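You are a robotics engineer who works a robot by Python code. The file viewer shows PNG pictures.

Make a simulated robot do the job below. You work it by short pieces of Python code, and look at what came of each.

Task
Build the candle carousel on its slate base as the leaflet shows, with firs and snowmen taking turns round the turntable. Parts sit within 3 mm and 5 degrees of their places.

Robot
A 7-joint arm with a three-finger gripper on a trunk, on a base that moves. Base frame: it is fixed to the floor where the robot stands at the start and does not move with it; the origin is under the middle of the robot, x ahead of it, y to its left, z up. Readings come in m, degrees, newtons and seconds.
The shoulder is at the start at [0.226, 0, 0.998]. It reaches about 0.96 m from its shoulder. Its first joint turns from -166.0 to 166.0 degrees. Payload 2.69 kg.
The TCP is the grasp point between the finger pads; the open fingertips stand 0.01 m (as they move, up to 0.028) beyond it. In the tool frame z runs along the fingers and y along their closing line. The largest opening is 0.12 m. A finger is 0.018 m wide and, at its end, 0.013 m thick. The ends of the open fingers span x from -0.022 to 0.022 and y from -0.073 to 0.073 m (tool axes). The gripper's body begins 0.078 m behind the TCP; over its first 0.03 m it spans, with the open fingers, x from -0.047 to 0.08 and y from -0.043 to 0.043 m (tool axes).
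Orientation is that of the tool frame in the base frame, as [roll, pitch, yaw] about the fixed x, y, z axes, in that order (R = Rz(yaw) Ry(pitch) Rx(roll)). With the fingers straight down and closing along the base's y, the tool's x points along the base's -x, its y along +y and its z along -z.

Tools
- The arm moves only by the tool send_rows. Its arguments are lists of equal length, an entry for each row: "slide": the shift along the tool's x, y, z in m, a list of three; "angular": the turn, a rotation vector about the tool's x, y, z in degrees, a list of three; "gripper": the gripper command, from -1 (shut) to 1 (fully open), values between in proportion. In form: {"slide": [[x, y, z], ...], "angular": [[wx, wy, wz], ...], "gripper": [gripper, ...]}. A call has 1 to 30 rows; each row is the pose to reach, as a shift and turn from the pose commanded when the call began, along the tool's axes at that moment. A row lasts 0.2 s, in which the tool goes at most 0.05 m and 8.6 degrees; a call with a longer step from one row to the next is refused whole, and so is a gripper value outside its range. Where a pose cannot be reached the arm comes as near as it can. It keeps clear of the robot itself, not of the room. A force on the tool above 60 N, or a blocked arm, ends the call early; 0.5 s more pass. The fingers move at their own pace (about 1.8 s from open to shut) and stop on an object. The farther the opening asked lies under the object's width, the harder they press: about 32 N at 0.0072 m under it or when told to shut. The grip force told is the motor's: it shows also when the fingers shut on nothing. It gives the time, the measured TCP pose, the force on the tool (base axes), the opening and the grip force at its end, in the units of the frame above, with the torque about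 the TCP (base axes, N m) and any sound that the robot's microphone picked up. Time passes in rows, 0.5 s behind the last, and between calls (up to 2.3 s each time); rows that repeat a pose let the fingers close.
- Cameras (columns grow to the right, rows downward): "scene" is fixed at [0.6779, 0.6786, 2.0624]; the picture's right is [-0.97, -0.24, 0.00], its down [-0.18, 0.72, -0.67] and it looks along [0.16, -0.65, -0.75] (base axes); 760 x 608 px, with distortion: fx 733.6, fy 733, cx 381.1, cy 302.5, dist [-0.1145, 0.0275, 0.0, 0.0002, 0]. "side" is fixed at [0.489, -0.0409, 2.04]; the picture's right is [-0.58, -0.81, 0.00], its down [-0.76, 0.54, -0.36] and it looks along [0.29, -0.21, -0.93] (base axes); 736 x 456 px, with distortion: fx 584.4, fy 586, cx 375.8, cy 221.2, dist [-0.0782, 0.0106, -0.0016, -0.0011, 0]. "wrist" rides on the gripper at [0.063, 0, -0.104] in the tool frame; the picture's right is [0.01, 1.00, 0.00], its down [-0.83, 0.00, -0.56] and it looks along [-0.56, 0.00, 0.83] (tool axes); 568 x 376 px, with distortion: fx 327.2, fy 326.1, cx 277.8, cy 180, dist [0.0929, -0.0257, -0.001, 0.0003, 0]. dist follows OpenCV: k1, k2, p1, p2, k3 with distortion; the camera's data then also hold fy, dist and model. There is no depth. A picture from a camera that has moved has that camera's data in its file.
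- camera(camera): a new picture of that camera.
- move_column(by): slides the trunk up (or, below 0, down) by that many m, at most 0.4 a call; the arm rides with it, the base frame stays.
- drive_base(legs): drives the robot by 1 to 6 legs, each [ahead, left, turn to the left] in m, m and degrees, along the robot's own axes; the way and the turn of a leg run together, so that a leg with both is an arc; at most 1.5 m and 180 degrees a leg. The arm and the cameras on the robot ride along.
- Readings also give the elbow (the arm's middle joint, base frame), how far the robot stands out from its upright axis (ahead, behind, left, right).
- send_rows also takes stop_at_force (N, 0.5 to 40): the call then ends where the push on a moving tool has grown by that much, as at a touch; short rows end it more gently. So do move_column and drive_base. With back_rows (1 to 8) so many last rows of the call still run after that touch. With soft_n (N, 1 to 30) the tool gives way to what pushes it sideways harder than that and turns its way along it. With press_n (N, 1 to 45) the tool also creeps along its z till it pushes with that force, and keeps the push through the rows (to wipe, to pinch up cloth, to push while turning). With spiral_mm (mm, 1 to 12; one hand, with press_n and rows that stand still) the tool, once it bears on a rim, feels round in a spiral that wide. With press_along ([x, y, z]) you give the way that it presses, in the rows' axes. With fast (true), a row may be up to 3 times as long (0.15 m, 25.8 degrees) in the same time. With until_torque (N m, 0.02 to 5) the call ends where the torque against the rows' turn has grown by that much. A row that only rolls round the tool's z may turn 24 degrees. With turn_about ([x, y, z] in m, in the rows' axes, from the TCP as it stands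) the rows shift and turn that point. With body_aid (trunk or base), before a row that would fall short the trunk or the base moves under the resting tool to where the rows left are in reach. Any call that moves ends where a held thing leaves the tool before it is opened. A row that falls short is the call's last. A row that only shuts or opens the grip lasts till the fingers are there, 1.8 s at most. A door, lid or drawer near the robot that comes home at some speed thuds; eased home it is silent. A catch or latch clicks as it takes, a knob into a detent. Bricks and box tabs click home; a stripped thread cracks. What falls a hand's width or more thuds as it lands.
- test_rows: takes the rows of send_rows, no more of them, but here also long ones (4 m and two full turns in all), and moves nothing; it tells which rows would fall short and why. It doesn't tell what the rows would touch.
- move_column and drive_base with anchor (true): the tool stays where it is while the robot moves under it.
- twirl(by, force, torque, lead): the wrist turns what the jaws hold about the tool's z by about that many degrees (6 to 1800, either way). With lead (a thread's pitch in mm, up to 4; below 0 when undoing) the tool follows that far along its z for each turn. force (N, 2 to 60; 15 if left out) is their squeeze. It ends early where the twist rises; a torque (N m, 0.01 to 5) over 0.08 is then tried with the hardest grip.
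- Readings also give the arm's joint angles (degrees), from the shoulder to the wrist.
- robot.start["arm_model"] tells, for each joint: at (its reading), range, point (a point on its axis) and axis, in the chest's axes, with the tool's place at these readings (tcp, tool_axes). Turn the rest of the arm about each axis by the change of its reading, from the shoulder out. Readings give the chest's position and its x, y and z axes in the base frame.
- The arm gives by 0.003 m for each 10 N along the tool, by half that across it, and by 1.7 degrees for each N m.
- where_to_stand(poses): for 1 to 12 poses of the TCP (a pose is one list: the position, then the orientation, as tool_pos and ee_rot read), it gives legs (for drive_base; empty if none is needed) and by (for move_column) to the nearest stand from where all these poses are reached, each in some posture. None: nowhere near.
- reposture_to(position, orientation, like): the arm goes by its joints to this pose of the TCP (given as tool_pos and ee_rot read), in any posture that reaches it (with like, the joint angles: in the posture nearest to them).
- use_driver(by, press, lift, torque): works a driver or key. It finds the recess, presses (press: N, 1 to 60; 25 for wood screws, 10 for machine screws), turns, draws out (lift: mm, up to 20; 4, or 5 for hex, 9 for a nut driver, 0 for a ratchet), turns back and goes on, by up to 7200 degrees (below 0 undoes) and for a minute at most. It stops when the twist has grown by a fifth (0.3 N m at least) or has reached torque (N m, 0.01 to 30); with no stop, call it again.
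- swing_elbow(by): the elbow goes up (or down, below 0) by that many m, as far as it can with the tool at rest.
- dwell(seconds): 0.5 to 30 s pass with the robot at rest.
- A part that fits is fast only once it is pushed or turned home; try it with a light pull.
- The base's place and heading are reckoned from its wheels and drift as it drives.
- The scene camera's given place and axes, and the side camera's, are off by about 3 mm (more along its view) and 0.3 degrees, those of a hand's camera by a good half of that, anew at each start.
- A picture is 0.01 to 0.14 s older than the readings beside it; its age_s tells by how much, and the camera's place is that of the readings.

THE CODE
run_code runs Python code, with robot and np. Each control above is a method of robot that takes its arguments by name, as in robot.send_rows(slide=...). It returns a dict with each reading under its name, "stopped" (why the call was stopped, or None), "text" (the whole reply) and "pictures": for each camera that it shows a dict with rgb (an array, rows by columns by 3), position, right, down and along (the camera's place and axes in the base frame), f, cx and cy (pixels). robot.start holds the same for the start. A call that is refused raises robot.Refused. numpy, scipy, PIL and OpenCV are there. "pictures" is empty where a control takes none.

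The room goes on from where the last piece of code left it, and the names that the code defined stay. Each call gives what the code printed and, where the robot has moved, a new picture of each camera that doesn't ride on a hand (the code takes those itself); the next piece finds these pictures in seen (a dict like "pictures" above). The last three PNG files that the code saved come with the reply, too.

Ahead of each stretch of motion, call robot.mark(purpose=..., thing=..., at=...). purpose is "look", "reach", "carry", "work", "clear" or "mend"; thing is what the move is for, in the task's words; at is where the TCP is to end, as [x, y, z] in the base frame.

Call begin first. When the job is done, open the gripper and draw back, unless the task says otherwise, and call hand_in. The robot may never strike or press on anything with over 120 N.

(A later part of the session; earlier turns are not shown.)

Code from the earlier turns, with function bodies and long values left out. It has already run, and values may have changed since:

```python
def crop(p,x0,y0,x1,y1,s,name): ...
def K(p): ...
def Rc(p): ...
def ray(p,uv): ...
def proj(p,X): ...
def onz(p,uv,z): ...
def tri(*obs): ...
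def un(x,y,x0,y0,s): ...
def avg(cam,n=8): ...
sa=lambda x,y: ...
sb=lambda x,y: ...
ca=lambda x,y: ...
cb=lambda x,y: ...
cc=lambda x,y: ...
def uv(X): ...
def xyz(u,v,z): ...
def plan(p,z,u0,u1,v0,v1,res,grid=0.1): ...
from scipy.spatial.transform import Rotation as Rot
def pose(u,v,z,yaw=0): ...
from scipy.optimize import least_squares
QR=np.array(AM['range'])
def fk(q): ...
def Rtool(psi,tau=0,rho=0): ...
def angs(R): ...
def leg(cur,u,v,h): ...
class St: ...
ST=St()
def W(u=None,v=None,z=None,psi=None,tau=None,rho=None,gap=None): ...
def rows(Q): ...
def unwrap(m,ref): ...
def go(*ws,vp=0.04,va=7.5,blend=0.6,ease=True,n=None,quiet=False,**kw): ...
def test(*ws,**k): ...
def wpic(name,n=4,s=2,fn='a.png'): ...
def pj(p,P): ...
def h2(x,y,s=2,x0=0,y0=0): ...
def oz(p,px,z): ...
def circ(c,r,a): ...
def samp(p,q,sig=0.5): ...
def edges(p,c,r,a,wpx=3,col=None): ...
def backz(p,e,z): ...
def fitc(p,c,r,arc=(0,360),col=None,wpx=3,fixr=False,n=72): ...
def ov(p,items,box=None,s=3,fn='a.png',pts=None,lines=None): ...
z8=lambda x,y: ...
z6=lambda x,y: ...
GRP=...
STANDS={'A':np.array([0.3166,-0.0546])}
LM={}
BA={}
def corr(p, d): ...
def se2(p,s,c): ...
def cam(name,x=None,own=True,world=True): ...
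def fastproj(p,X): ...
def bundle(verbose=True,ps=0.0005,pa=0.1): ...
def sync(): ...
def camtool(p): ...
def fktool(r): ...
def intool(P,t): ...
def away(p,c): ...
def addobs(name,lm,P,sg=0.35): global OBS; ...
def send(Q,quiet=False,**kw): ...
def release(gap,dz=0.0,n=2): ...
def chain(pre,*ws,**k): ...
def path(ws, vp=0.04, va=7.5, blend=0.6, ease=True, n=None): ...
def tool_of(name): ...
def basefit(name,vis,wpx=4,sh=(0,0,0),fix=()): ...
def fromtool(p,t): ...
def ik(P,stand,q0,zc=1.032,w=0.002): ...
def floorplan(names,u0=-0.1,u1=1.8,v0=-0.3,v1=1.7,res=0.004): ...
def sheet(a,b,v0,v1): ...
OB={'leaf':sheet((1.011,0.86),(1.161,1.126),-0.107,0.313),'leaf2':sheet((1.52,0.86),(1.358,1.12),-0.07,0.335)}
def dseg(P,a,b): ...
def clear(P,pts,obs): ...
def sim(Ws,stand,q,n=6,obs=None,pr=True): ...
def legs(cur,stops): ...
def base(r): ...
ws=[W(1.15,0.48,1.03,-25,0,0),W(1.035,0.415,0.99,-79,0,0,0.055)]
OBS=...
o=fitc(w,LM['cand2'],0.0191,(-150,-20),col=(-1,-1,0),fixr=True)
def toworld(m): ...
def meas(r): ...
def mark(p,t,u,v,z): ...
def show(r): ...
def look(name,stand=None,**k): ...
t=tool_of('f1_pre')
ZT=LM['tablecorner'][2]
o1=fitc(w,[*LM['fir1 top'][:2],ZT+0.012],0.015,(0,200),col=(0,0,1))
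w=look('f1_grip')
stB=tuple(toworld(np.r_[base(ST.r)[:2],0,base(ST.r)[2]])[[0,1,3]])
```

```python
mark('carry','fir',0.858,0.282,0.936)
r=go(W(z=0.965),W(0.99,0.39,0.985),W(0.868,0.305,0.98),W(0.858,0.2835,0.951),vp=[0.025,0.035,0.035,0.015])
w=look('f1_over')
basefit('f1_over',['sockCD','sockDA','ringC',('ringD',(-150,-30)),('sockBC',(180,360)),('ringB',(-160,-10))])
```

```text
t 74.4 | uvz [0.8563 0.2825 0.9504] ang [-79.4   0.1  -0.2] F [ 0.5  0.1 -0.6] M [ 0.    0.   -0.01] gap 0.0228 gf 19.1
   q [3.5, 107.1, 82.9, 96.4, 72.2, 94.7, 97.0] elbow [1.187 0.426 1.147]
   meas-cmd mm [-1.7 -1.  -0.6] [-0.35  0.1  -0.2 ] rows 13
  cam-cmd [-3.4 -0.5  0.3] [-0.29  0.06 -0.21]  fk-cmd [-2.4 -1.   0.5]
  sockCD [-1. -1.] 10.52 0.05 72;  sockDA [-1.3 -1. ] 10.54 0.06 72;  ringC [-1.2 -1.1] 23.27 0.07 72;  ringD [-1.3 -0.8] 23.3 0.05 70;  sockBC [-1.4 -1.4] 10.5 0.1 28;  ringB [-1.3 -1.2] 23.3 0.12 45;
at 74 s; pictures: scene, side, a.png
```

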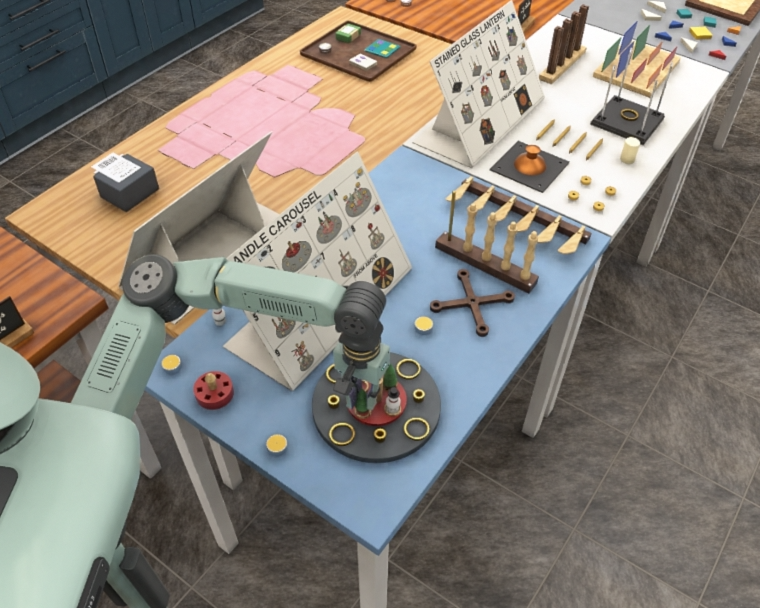

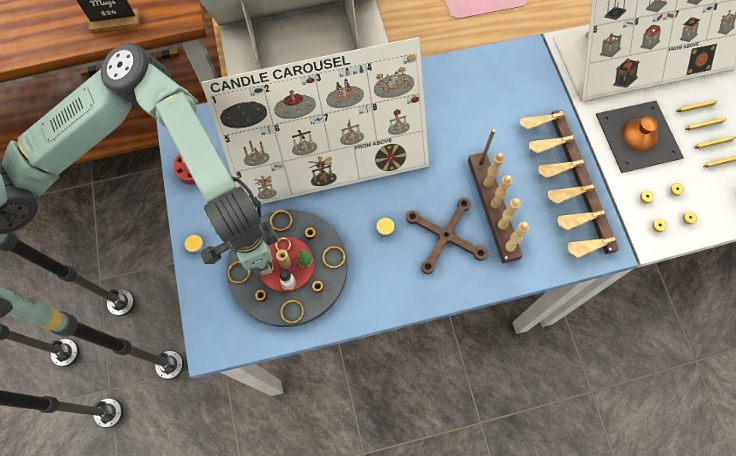

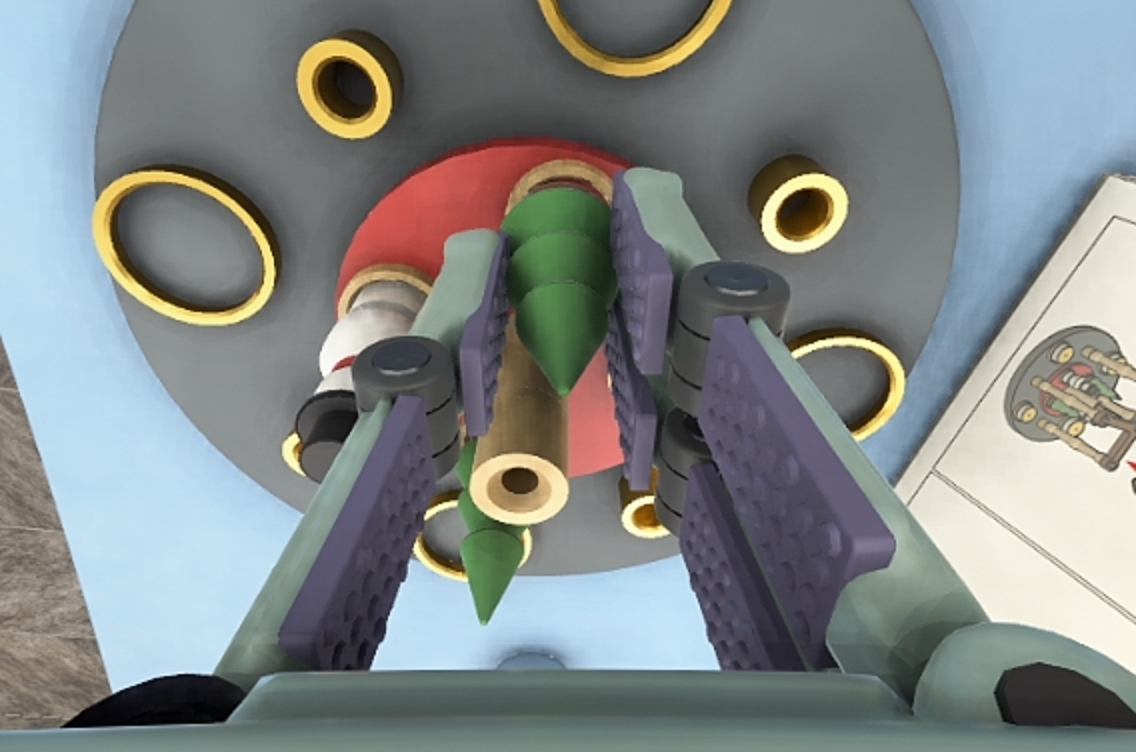

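```python
bundle(False,ps=0.0008); print('sB',BA['sB'][:2]*1000,np.degrees(BA['sB'][2]))
w=cam('f1_over'); t=tool_of('f1_over'); C0=LM['pin foot']; print(t,C0)
ob=fitc(w,[0.8582,0.2821,0.891],0.0126,(35,155),col=(0,1,.5),fixr=True); print('ring inner',ob[:3],np.degrees(np.arctan2(*(ob[0]-C0)[1::-1])),np.linalg.norm((ob[0]-C0)[:2]))
zf=t[2]-0.0497
r1=fitc(w,[t[0]+.001,t[1],zf+0.012],0.015,(55,150),col=(1,-1,0),fixr=True); print('rim1',r1[:3],'tip',oz(w,h2(563,395),zf+0.0685))
ov(w,[(ob[0],0.0126),(ob[0],0.0158),(r1[0],0.015),([*r1[0][:2],zf],0.011),([*r1[0][:2],zf+0.029],0.012)],box=(160,60,340,220),s=6,fn='b.png')
d=(ob[0]-r1[0])[:2]; print('d',d)
if np.linalg.norm(d)<0.004:
    ST.cmd=t.copy()
    r=go(W(t[0]+d[0],t[1]+d[1],t[2]-0.006,None,0,0),W(z=t[2]-0.021),vp=0.003,blend=0,ease=False,stop_at_force=3)
    w=look('f1_down',fn=None); crop(w,150,50,400,280,4,'a.png')
```

```text
sB [  1.1199 -16.0949] -0.3603059376751013
[  0.8558   0.284    0.9513 -79.2834   0.0332  -0.1602] [0.8557 0.2422 0.8794]
ring inner (array([0.8575, 0.2822, 0.891 ]), 0.0126, 0.12156848245578437) 87.47184746634004 0.040032109656995704
rim1 (array([0.8563, 0.2843, 0.9136]), 0.015, 0.0567601915519916) tip [0.8565 0.2846 0.9701]
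d [ 0.0012 -0.0021]
t 76.5 | uvz [0.8588 0.2815 0.9361] ang [-79.4   0.1  -0.2] F [ 0.1 -0.2  0.3] M [-0.02 -0.02 -0.02] gap 0.0228 gf 18.5
   q [3.1, 106.0, 84.0, 97.2, 73.4, 93.6, 97.0] elbow [1.193 0.422 1.137]
   >> stopped in row 8: the force on the tool changed by as much a
   meas-cmd mm [ 1.9 -0.3 -0. ] [-0.08  0.1  -0.2 ] rows 8
  cam-cmd [3.  0.8 0.7] [ 0.02  0.11 -0.11]  fk-cmd [ 2.1 -0.6  0.4]
at 76 s; pictures: scene, side, b.png, a.png
```

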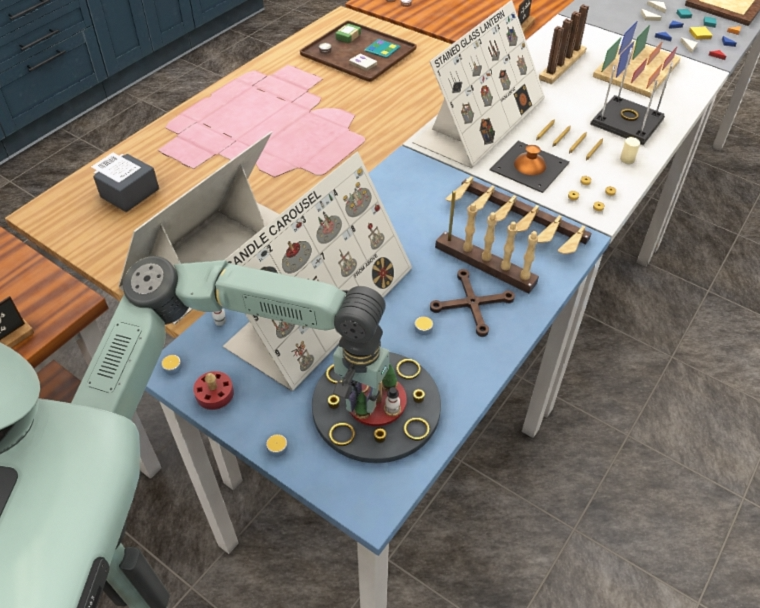

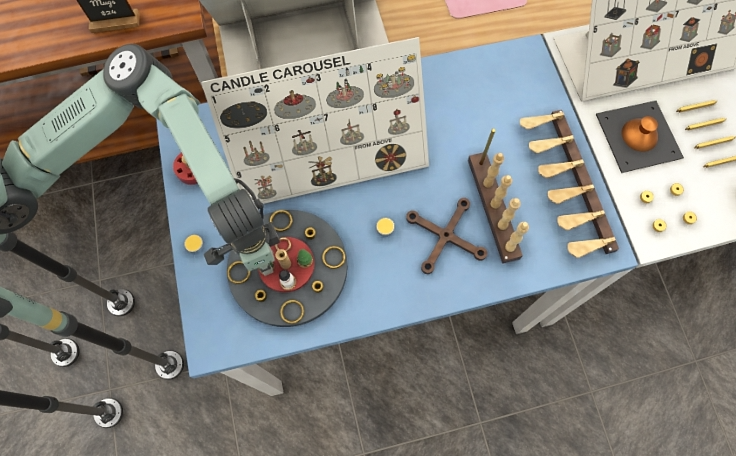

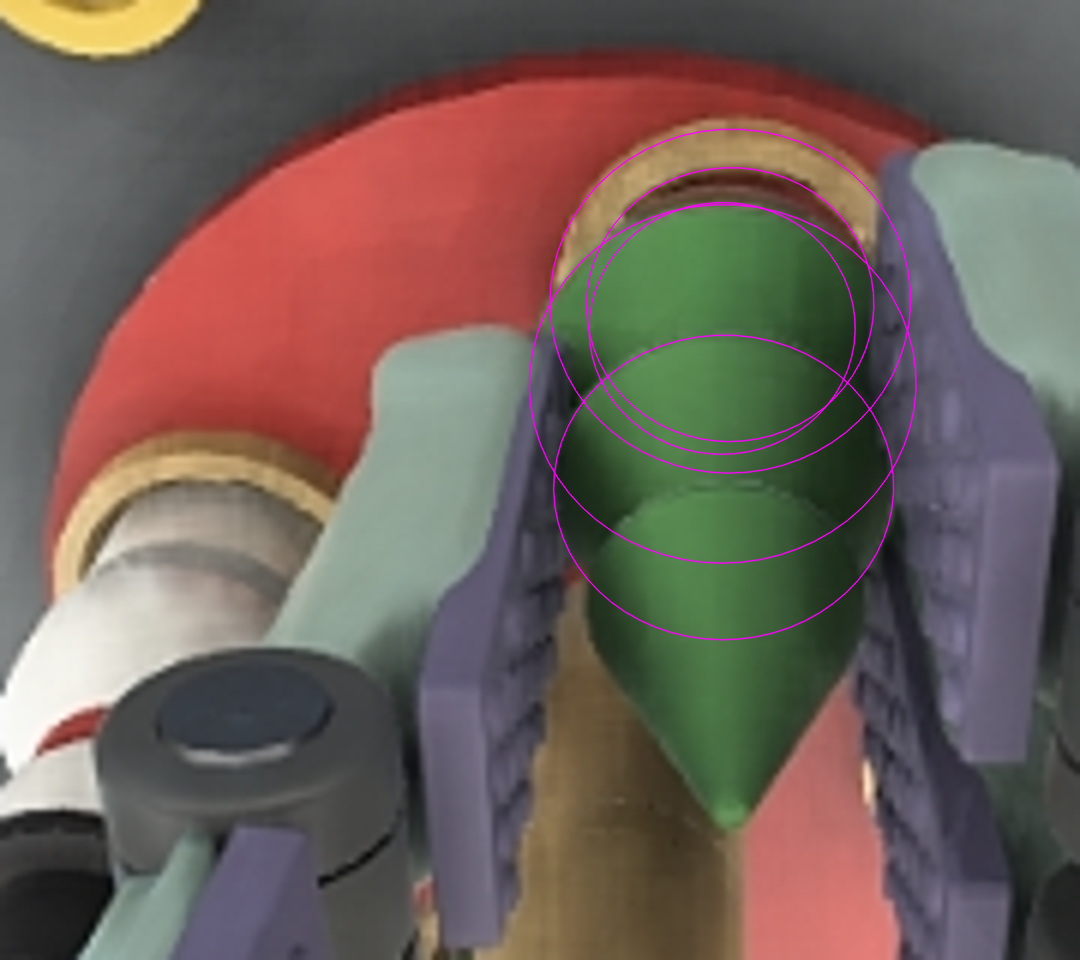

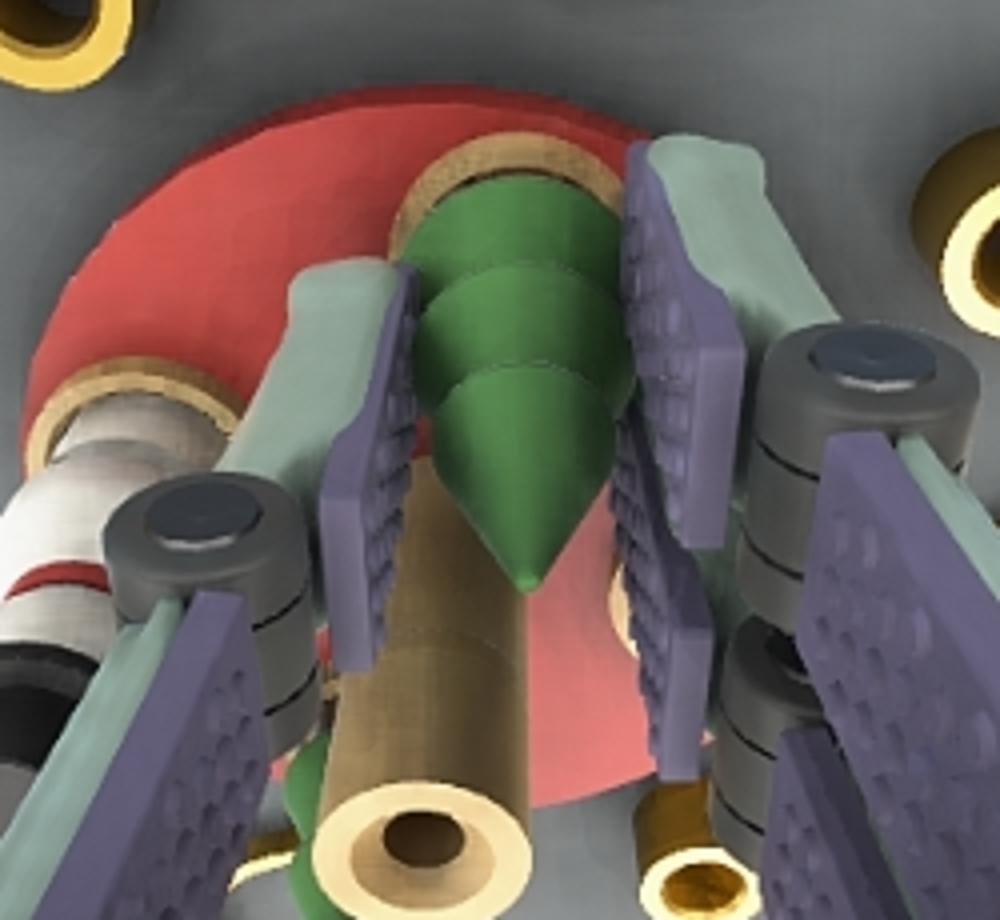

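```python
def standpose():
    b=base(ST.r); m=toworld(np.r_[b[:2],0,b[2]]); return (m[0],m[1],m[3])
def check(Q,obs=None,pr=True):
    q=np.array(ST.r['joint angles'],float); st=standpose(); worst=(9,); qs=[];es=[];el=[]
    for P in Q:
        q,e,pts=ik(P[:6],st,q,zc=ST.r['chest position'][2]); c=clear(P,pts,obs or OB); qs.append(q); es.append(e); el.append(pts[1])
        if c<worst: worst=c; wp=P[:4]
    qs=np.array(qs); el=np.array(el); mg=np.minimum(qs-QR[:,0],QR[:,1]-qs).min(0)
    if pr: print('check: rows',len(Q),'clear',worst,'at',wp.round(3),'err %.4f'%max(es),'q end',q.round(0),'margin',mg.round(0),'elbow end',el[-1].round(3),'zmin %.3f'%el[:,2].min())
    return worst[0],max(es)
mark('clear','fir',0.858,0.286,1.01)
send(chain(release(0.044,0,2),W(v=0.286,z=1.005),vp=0.024),quiet=True)
w=look('f1_after',fn='b.png')
Q=path([W(1.08,0.46,1.0,-70,0,0,0.055),W(1.245,0.45,0.995,-62),W(1.253,0.285,0.975,-60)],vp=[0.04,0.035,0.025])
c,e=check(Q)
if c>0.02 and e<0.001:
    mark('reach','snowman',1.255,0.268,0.9)
    r=send(Q); w=look('sn2_pre')
```

```text
cam-cmd [1.6 0.6 0.2] [-0.06  0.11 -0.26]  fk-cmd [ 1.2 -0.  -0.3]
check: rows 20 clear (np.float64(0.041), 'hand', 'leaf') at [  1.252   0.313   0.978 -60.343] err 0.0000 q end [-41.  96.  69.  98.  81. 110. 120.] margin [105.  13.  70.  14.  83.   1.  52.] elbow end [1.393 0.594 1.084] zmin 1.073
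t 83.1 | uvz [1.2557 0.2862 0.9753] ang [-59.9  -0.2   0.1] F [ 0.3 -0.5 -0.1] M [ 0.01 -0.01 -0.01] gap 0.0543 gf 0.0
   q [-43.8, 107.8, 79.6, 97.0, 70.8, 97.8, 123.3] elbow [1.386 0.618 1.148]
   meas-cmd mm [2.7 1.2 0.3] [ 0.14 -0.2   0.1 ] rows 20
  cam-cmd [3.4 1.2 1.4] [-0.05 -0.12  0.08]  fk-cmd [2.5 0.1 0.9]
at 83 s; pictures: scene, side, b.png, a.png
```

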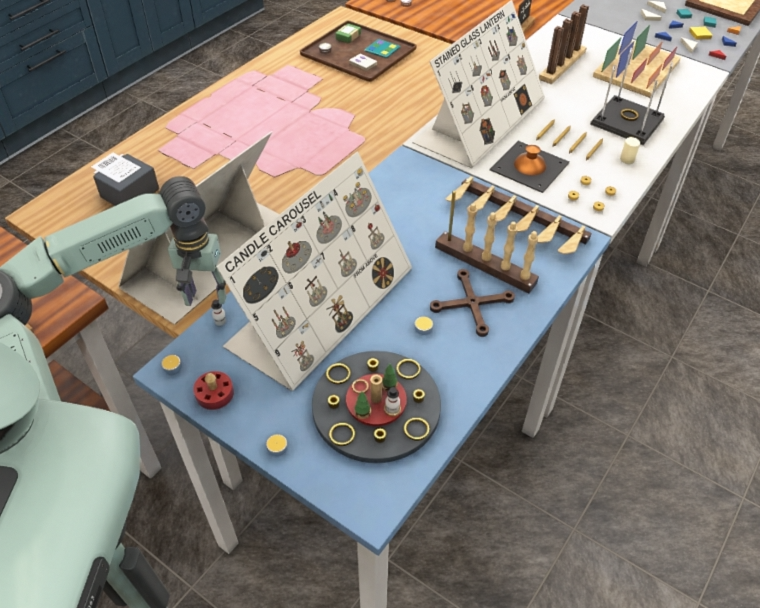

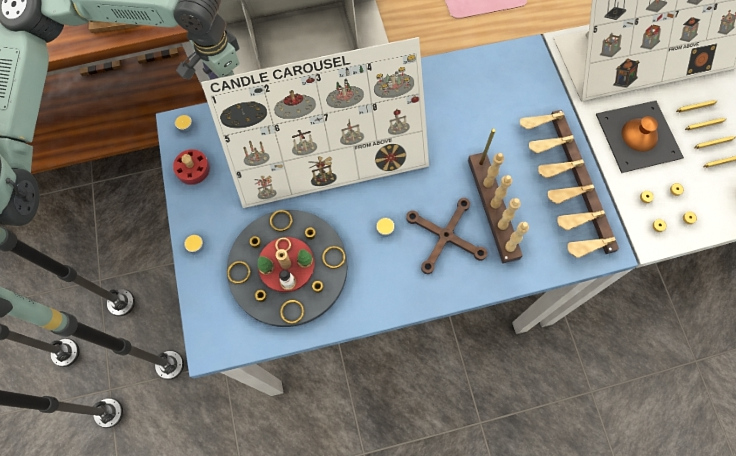

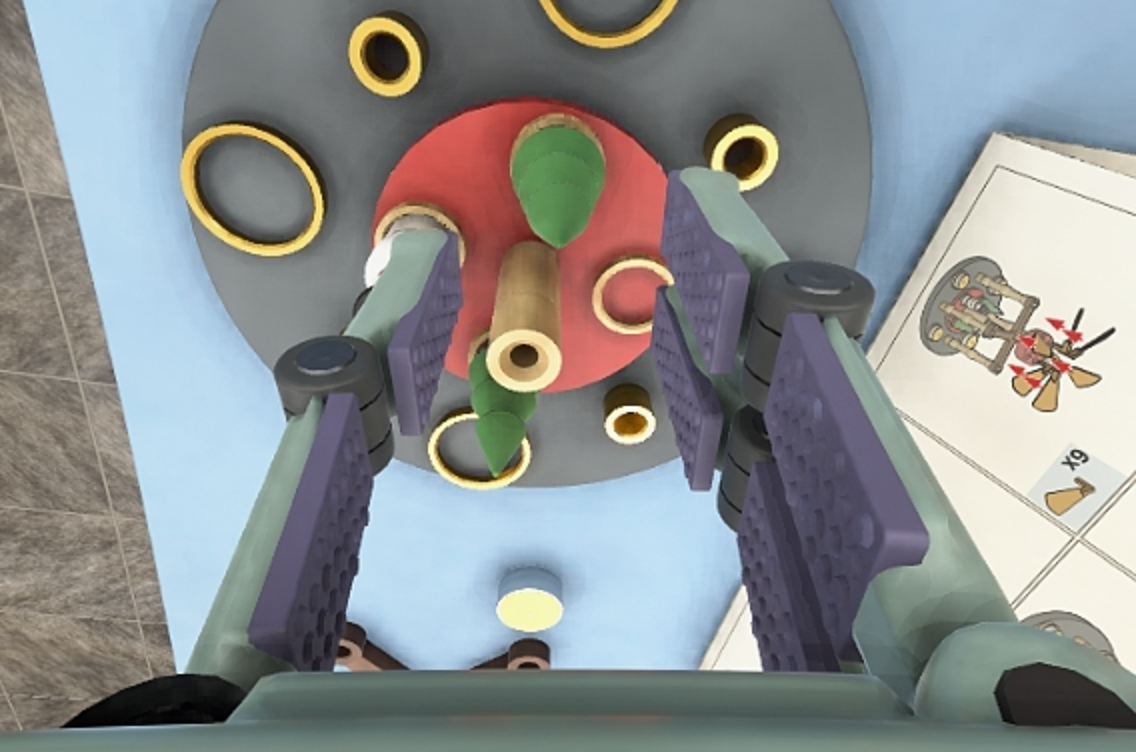

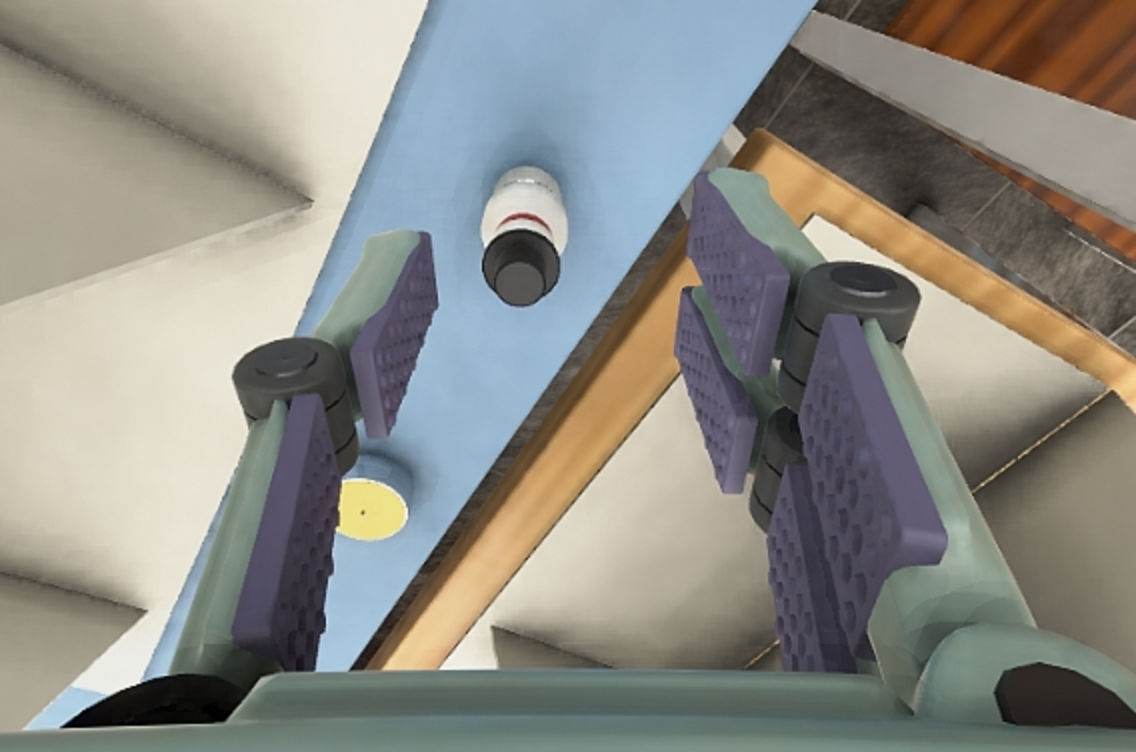

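```python
def pnp(name,ps=0.001,pa=0.12,pr=True):
    ob=[o for o in OBS if o[0]==name]; X=np.array([LM[o[1]] for o in ob]); px=np.array([o[2] for o in ob]); sg=np.array([o[3] for o in ob])[:,None]
    sig=np.r_[[ps]*3,[np.radians(pa)]*3]
    def f(x):
        b=dict(BA); b['c'+name]=x*sig; return np.r_[((fastproj(cam(name,b),X)-px)/sg).ravel(),x]
    s=least_squares(f,np.zeros(6),loss='soft_l1',f_scale=2); BA['c'+name]=s.x*sig
    t=tool_of(name)
    if pr: print('  pnp',(s.x[:3]*ps*1000).round(1),(s.x[3:]*pa).round(2),'rms %.2f'%np.sqrt(((s.fun[:-6].reshape(-1,2)*sg)**2).mean()),'tool',t.round(4))
    return t
basefit('f1_after',['sockCD','sockAB','ringC',('ringD',(-150,-30))]); pnp('f1_after')
w=cam('f1_after'); oa=fitc(w,[0.8957,0.24,0.891],0.0158,(110,300),col=(0,-1,-.5),fixr=True); print('tt ring A',oa[:3],np.degrees(np.arctan2(*(oa[0]-C0)[1::-1])))
print('fir tips',oz(w,h2(558,246),0.886+0.0685),oz(w,h2(496,476),0.886+0.0685))
w=cam('sn2_pre'); t=tool_of('sn2_pre')
o=fitc(w,oz(w,h2(519,283),LM['snow1 top'][2]),0.0069,wpx=1.5); print('hat',o[:3],LM['snow1 top'][2])
ft=fitc(w,[*o[0][:2],ZT+0.0005],0.011,(60,180),fixr=True,wpx=3,col=(-1,0,1)); print('foot',ft[:3])
print('wick',oz(w,h2(362,513),0.8765),'leaflet2 base',oz(w,h2(815,213),0.861),'gusset tip',oz(w,h2(312,204),0.862))
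sn2=o[0].copy()
ST.cmd=t.copy()
Q=path([W(sn2[0],sn2[1],0.958,-60,0,0,0.05),W(z=0.901)],vp=0.014); c,e=check(Q)
if c>0.015 and abs(o[1]-0.0069)<0.001:
    r=send(Q); w=look('sn2_at',fn='b.png')
    r=go(W(gap=0.020),n=1); w=look('sn2_grip')
```

```text
sockCD [0.6 0.1] 10.55 0.07 72;  sockAB [ 0.6 -0.2] 10.68 0.12 72;  ringC [0.4 0. ] 23.32 0.08 72;  ringD [0.7 0.1] 23.3 0.07 64;
  pnp [-0.6 -0.1  0.2] [-0.01 -0.01  0.04] rms 0.07 tool [  0.858    0.2865   1.005  -79.3086   0.1     -0.2794]
tt ring A (array([0.8961, 0.2393, 0.891 ]), 0.0158, 0.09222985989120781) -4.060256605938163
fir tips [0.8588 0.2823 0.9545] [0.8544 0.2    0.9545]
hat (array([1.256 , 0.2669, 0.9234]), np.float64(0.0066271850855746245), 0.13117664643248328) 0.9234083150278748
foot (array([1.2554, 0.2675, 0.8585]), 0.011, 0.08772316752029066)
wick [1.2594 0.1118 0.8765] leaflet2 base [1.3443 0.3126 0.861 ] gusset tip [1.1932 0.2294 0.862 ]
check: rows 8 clear (np.float64(0.022), 'fore', 'leaf2') at [  1.256   0.267   0.901 -60.   ] err 0.0000 q end [-42. 102.  86.  98.  77.  92. 123.] margin [120.  17.  61.  49.  87.  18.  48.] elbow end [1.39  0.602 1.116] zmin 1.116
t 85.0 | uvz [1.2532 0.2672 0.9   ] ang [-60.1   0.3   0.2] F [ 0.7  0.8 -0.1] M [ 0.    0.   -0.02] gap 0.0495 gf 0.1
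   q [-41.6, 102.5, 86.2, 98.3, 77.4, 91.9, 122.2] elbow [1.39  0.605 1.114]
   meas-cmd mm [-2.9  0.3 -1. ] [-0.06  0.3   0.2 ] rows 8
  cam-cmd [-2.7  1.  -1. ] [0.02 0.24 0.21]  fk-cmd [-3.  -0.4 -0.8]
t 86.3 | uvz [1.2532 0.2672 0.9   ] ang [-60.1   0.3   0.1] F [ 0.9 -0.2  0.1] M [-0.01 -0.04 -0.01] gap 0.0254 gf 18.4
   q [-41.6, 102.5, 86.1, 98.3, 77.4, 91.9, 122.2] elbow [1.39  0.605 1.114]
   >> mean force: [-0.1, 0.03, -0.09]
   meas-cmd mm [-2.9  0.3 -1. ] [-0.06  0.3   0.1 ] rows 1
  cam-cmd [-2.7  1.1 -1. ] [0.02 0.25 0.2 ]  fk-cmd [-3.3 -0.6 -0.1]
at 86 s; pictures: scene, side, b.png, a.png
```

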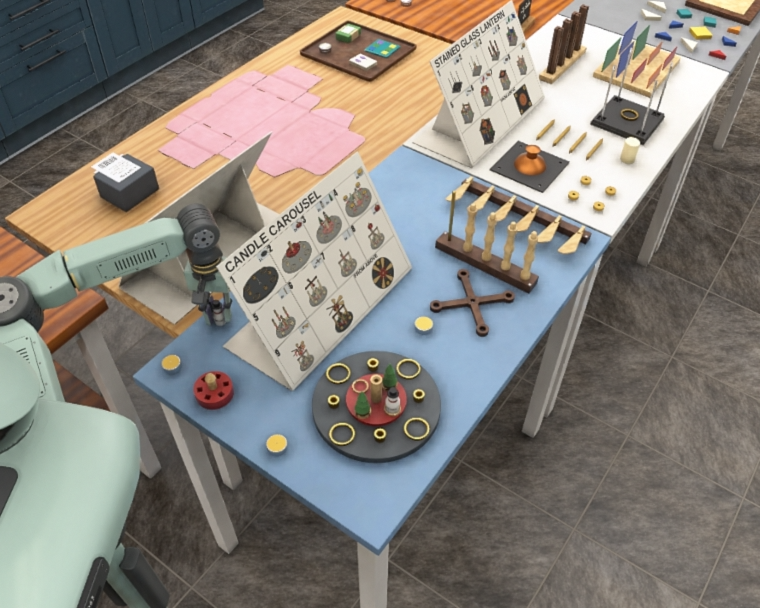

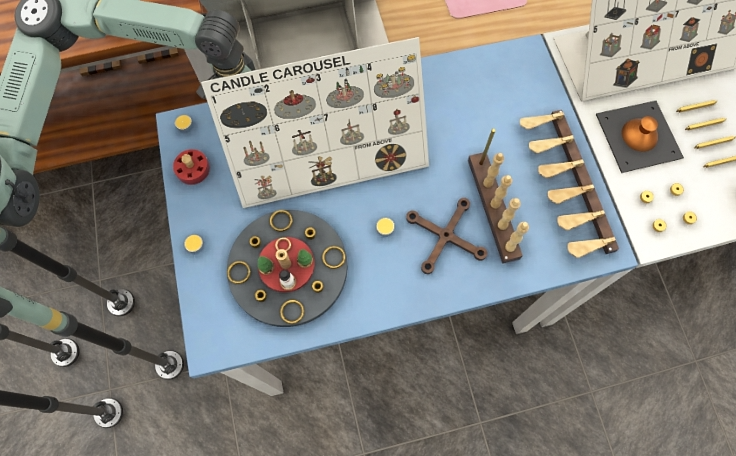

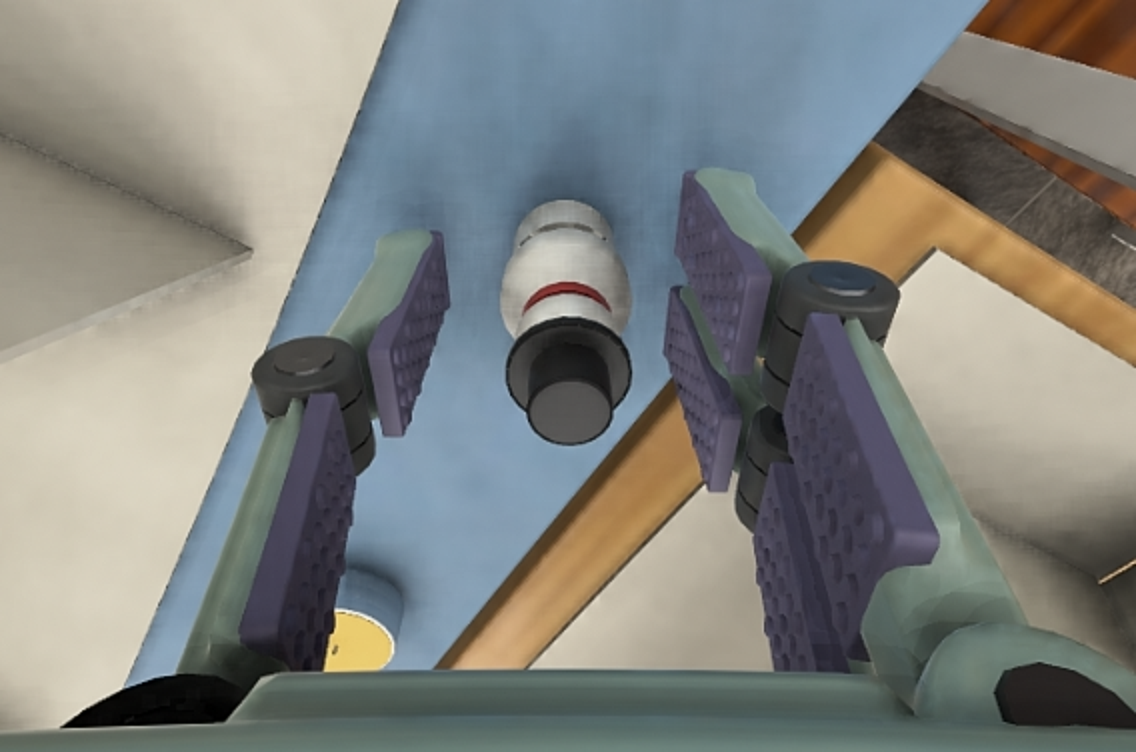

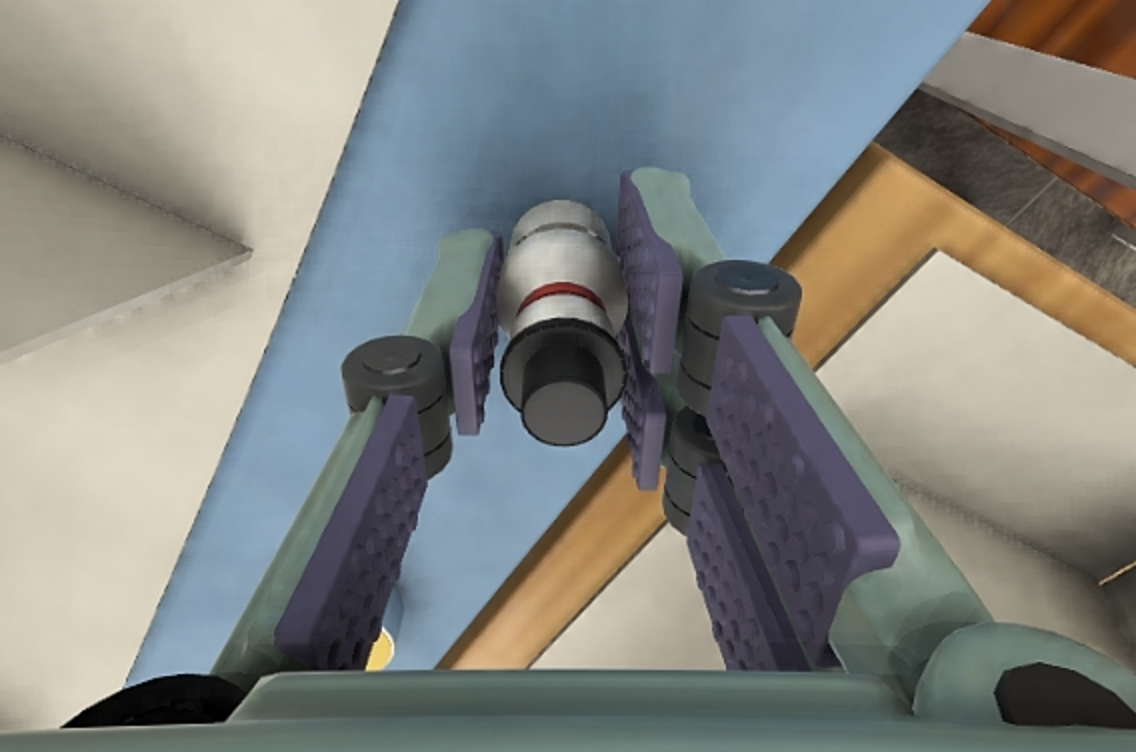

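```python
X,e=tri((cam('sn2_pre'),h2(815,213)),(cam('sn2_at'),h2(936,247)),(cam('S'),ca(207,263))); print(uv(X),e)
ST.cmd=tool_of('sn2_grip')
Q=path([W(v=0.275,z=0.965,tau=0,rho=0),W(1.245,0.45,0.995,-58),W(1.06,0.44,1.005,-35),W(0.905,0.243,1.0,-13),W(0.897,0.239,0.946)],vp=[0.022,0.033,0.04,0.035,0.016])
c,e=check(Q)
if c>0.015 and e<0.001:
    mark('carry','snowman',0.896,0.239,0.93)
    r=send(Q); w=look('sn2_over')
```

```text
[1.3755 0.3056 0.8027] [0.9, 1.7, 0.9]
check: rows 26 clear (np.float64(0.028), 'fore', 'leaf2') at [  1.253   0.269   0.912 -59.976] err 0.0000 q end [  1. 118.  96.  91.  61.  84.  44.] margin [97.  0. 51. 17. 88. 16. 49.] elbow end [1.19  0.449 1.204] zmin 1.121
t 91.9 | uvz [0.8972 0.237  0.9468] ang [-13.1  -0.1   0. ] F [-0.4 -0.5 -1.4] M [-0.01 -0.03  0.03] gap 0.0254 gf 18.2
   q [0.9, 108.9, 86.9, 89.8, 71.0, 93.0, 40.9] elbow [1.203 0.431 1.149]
   meas-cmd mm [ 0.2 -2.   0.8] [-0.06 -0.1   0.  ] rows 26
  cam-cmd [ 0.7 -2.3  1.3] [-0.16 -0.1   0.03]  fk-cmd [ 0.4 -2.7  1.8]
at 92 s; pictures: scene, side, a.png
```

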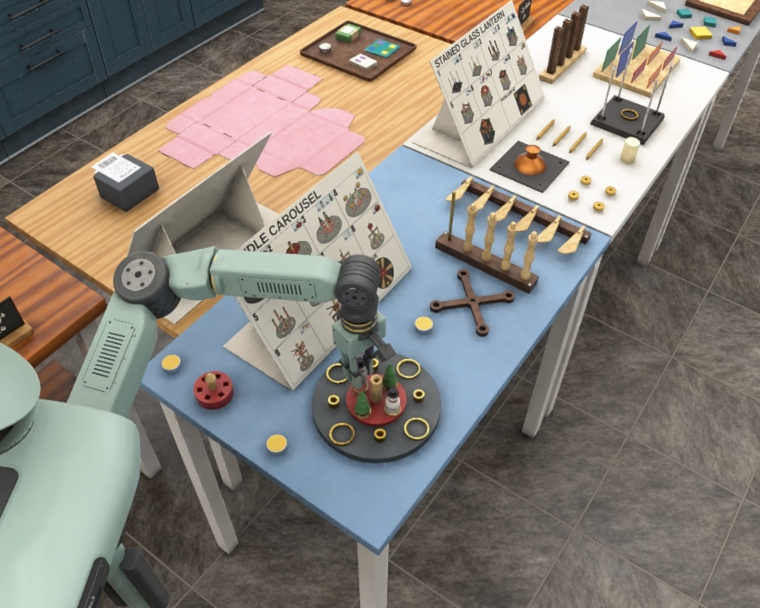

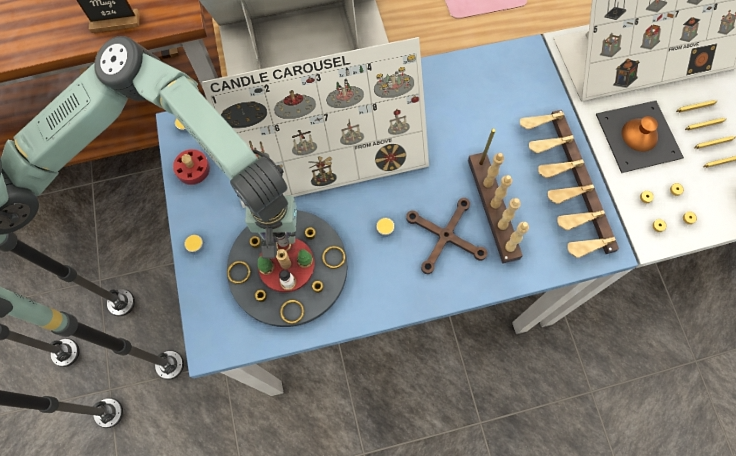

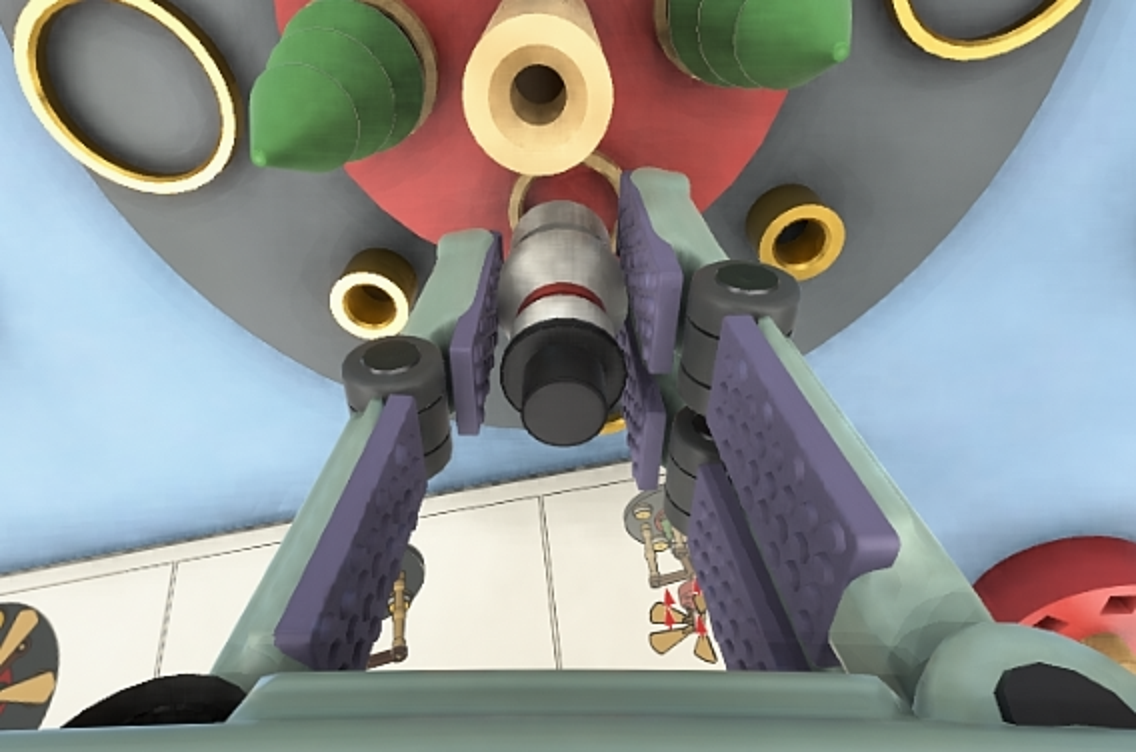

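```python
OB['leaf2']=sheet((1.57,0.80),(1.40,1.08),-0.12,0.32)
basefit('sn2_over',['sockAB','sockDA','ringB',('ringD',(-60,80))]); t=pnp('sn2_over'); w=cam('sn2_over')
oa=fitc(w,[0.8957,0.2394,0.891],0.0126,(120,270),col=(0,1,.5),fixr=True); print('ring inner',oa[:3])
ft=fitc(w,fromtool(np.array([0.0003,0.0008,0.042]),t),0.011,(100,240),fixr=True,col=(0,-1,-1)); print('foot',ft[:3],intool(ft[0],t))
tgt=np.array([0.8957,0.2394]); d=tgt-ft[0][:2]; print('d',d)
ov(w,[([*tgt,0.891],0.0126),([*tgt,0.891],0.0158),ft[:2]],box=(200,30,360,190),s=6,fn='b.png')
if np.linalg.norm(d)<0.004:
    ST.cmd=t.copy()
    r=go(W(t[0]+d[0],t[1]+d[1],t[2]-0.007,None,0,0),W(z=0.924),vp=0.003,blend=0,ease=False,stop_at_force=3)
    w=look('sn2_down',fn=None); crop(w,150,30,400,260,4,'a.png')
```

```text
sockAB [0.1 0.7] 10.55 0.07 72;  sockDA [0.  0.4] 10.49 0.06 59;  ringB [0.1 0.9] 23.24 0.07 57;  ringD [0.1 0.3] 23.3 0.06 53;
  pnp [-0.5  0.2 -0.4] [-0.    0.03  0.01] rms 0.10 tool [  0.8975   0.2361   0.9477 -13.1654  -0.1065   0.0016]
ring inner (array([0.8957, 0.2393, 0.891 ]), 0.0126, 0.120476727664914)
foot (array([0.8976, 0.2369, 0.9057]), 0.011, 0.11726548627787742) [0.0001 0.0008 0.042 ]
d [-0.0019  0.0025]
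t 94.2 | uvz [0.8972 0.239  0.9283] ang [-13.1  -0.1   0.1] F [0.5 0.7 0.1] M [-0.03  0.02  0.  ] gap 0.0254 gf 18.8
   q [0.7, 107.7, 88.0, 91.4, 72.2, 91.4, 40.0] elbow [1.201 0.434 1.146]
   >> stopped in row 9: the force on the tool changed by as much a
   meas-cmd mm [1.6 0.4 0. ] [ 0.11 -0.1   0.1 ] rows 9
  cam-cmd [0.4 0.8 1. ] [ 0.04 -0.17  0.02]  fk-cmd [0.2 0.1 1.6]
at 94 s; pictures: scene, side, b.png, a.png
```

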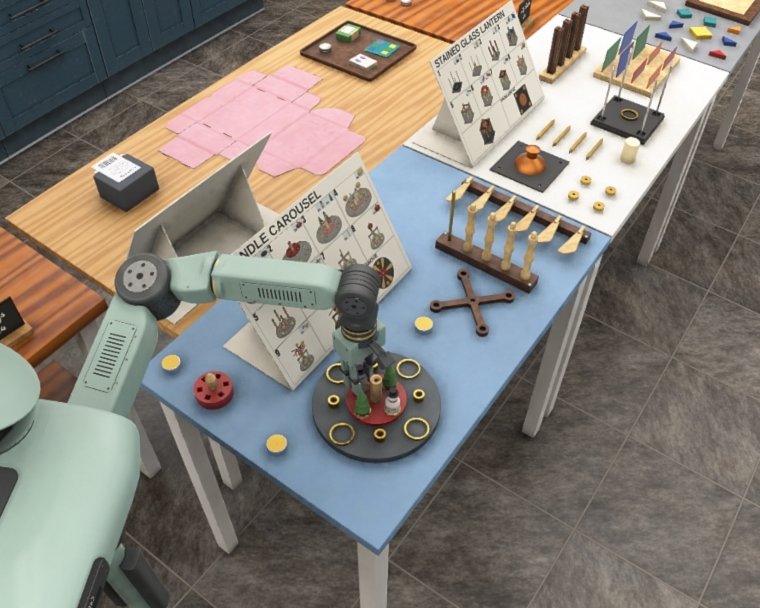

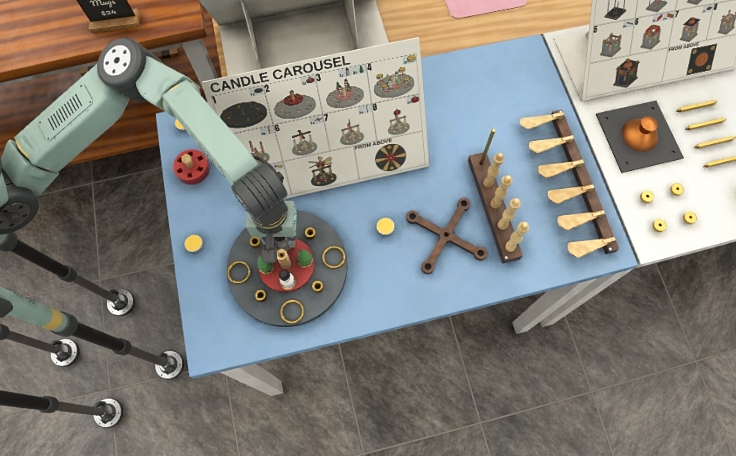

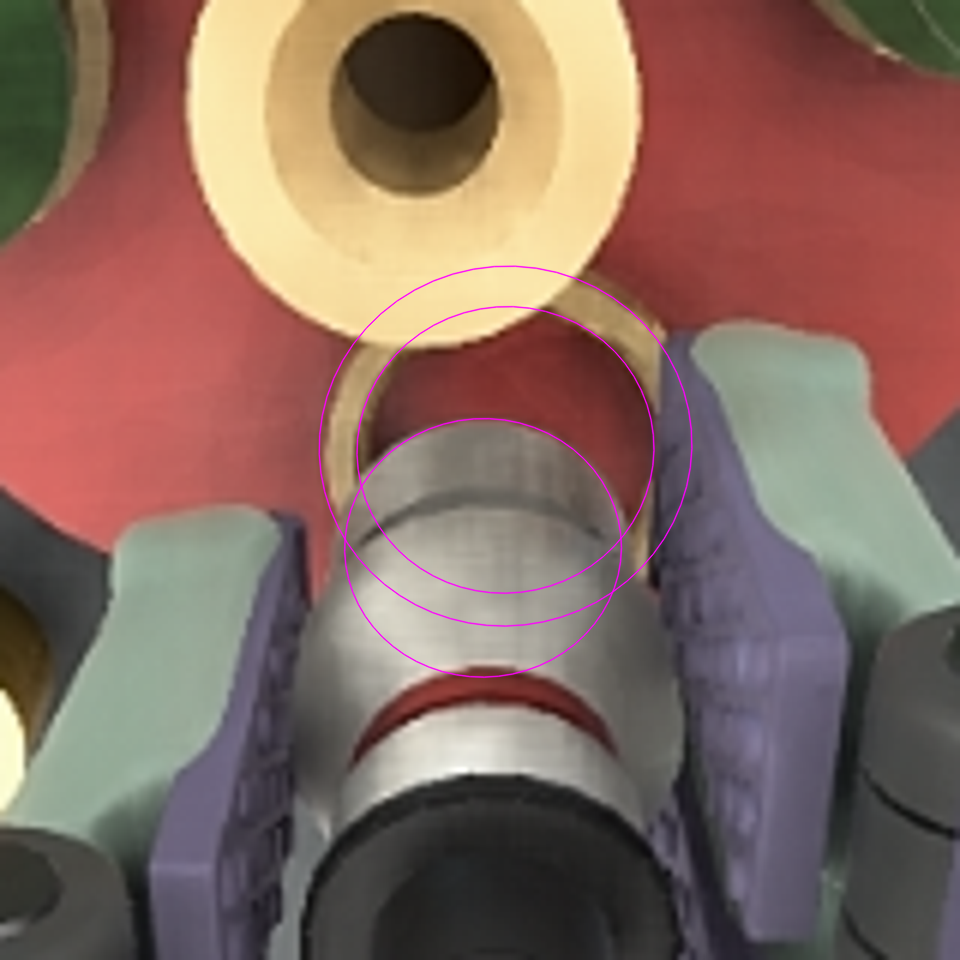

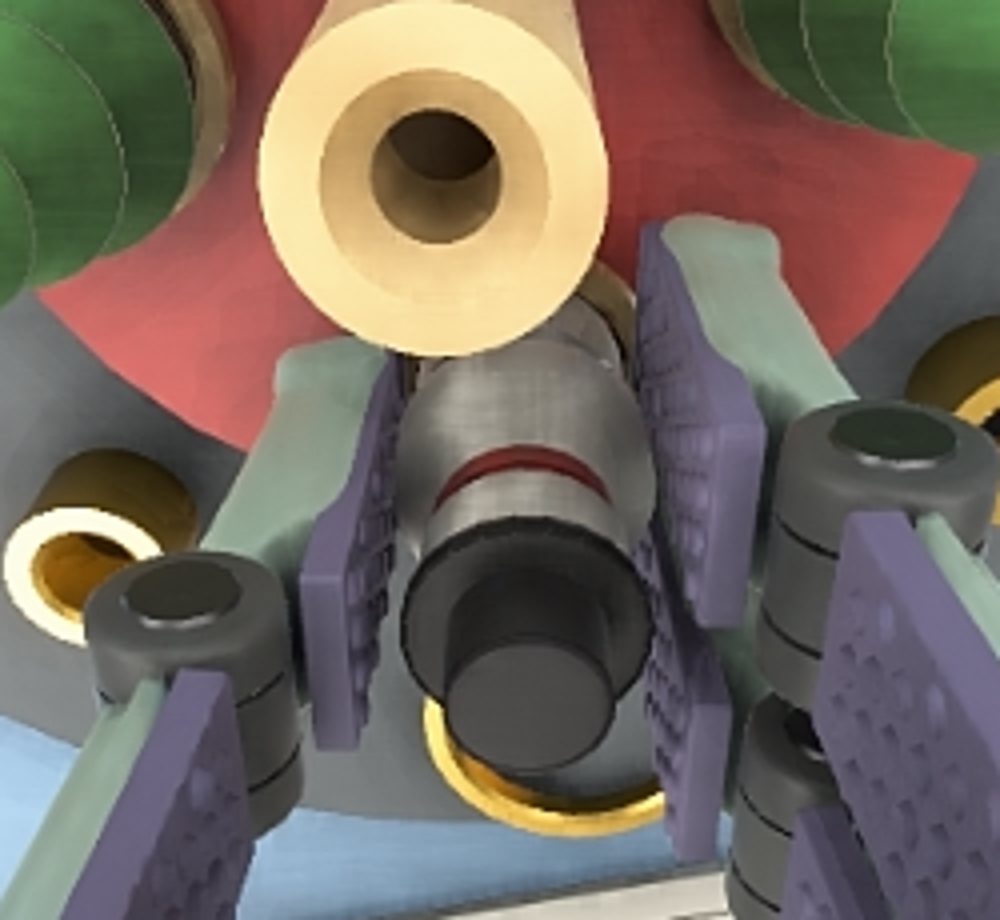

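```python
mark('clear','snowman',0.898,0.239,1.01)
send(chain(release(0.041,0,2),W(u=0.898,z=1.005),vp=0.022),quiet=True)
w=look('sn2_after',fn='b.png')
Q=path([W(1.07,0.45,1.005,-40,0,0,0.065),W(1.25,0.45,0.99,-60),W(1.26,0.28,0.97,-62),W(1.259,0.118,0.945,-62)],vp=[0.04,0.035,0.03,0.028])
c,e=check(Q)
if c>0.015 and e<0.001:
    mark('reach','candle',1.259,0.112,0.893)
    r=send(Q); w=look('c4_pre')
```

```text
cam-cmd [0.7 0.4 1. ] [ 0.06 -0.13  0.03]  fk-cmd [-0.2  0.1  1.4]
check: rows 26 clear (np.float64(0.047), 'hand', 'leaf') at [  1.258   0.309   0.973 -61.65 ] err 0.0000 q end [-15.  97.  76.  55.  92. 105. 141.] margin [105.  11.  66.  16.  72.   0.  31.] elbow end [1.291 0.466 1.087] zmin 1.061
t 102.5 | uvz [1.2626 0.1206 0.948 ] ang [-61.9   0.3  -0.1] F [0.2 0.5 0.1] M [0.02 0.02 0.03] gap 0.0655 gf 0.1
   q [-15.6, 103.9, 89.1, 54.4, 79.1, 98.4, 141.6] elbow [1.29  0.477 1.122]
   meas-cmd mm [3.6 2.6 3. ] [ 0.14  0.3  -0.1 ] rows 26
  cam-cmd [3.2 3.8 3.4] [ 0.07  0.25 -0.15]  fk-cmd [1.8 2.  2.3]
at 103 s; pictures: scene, side, b.png, a.png
```

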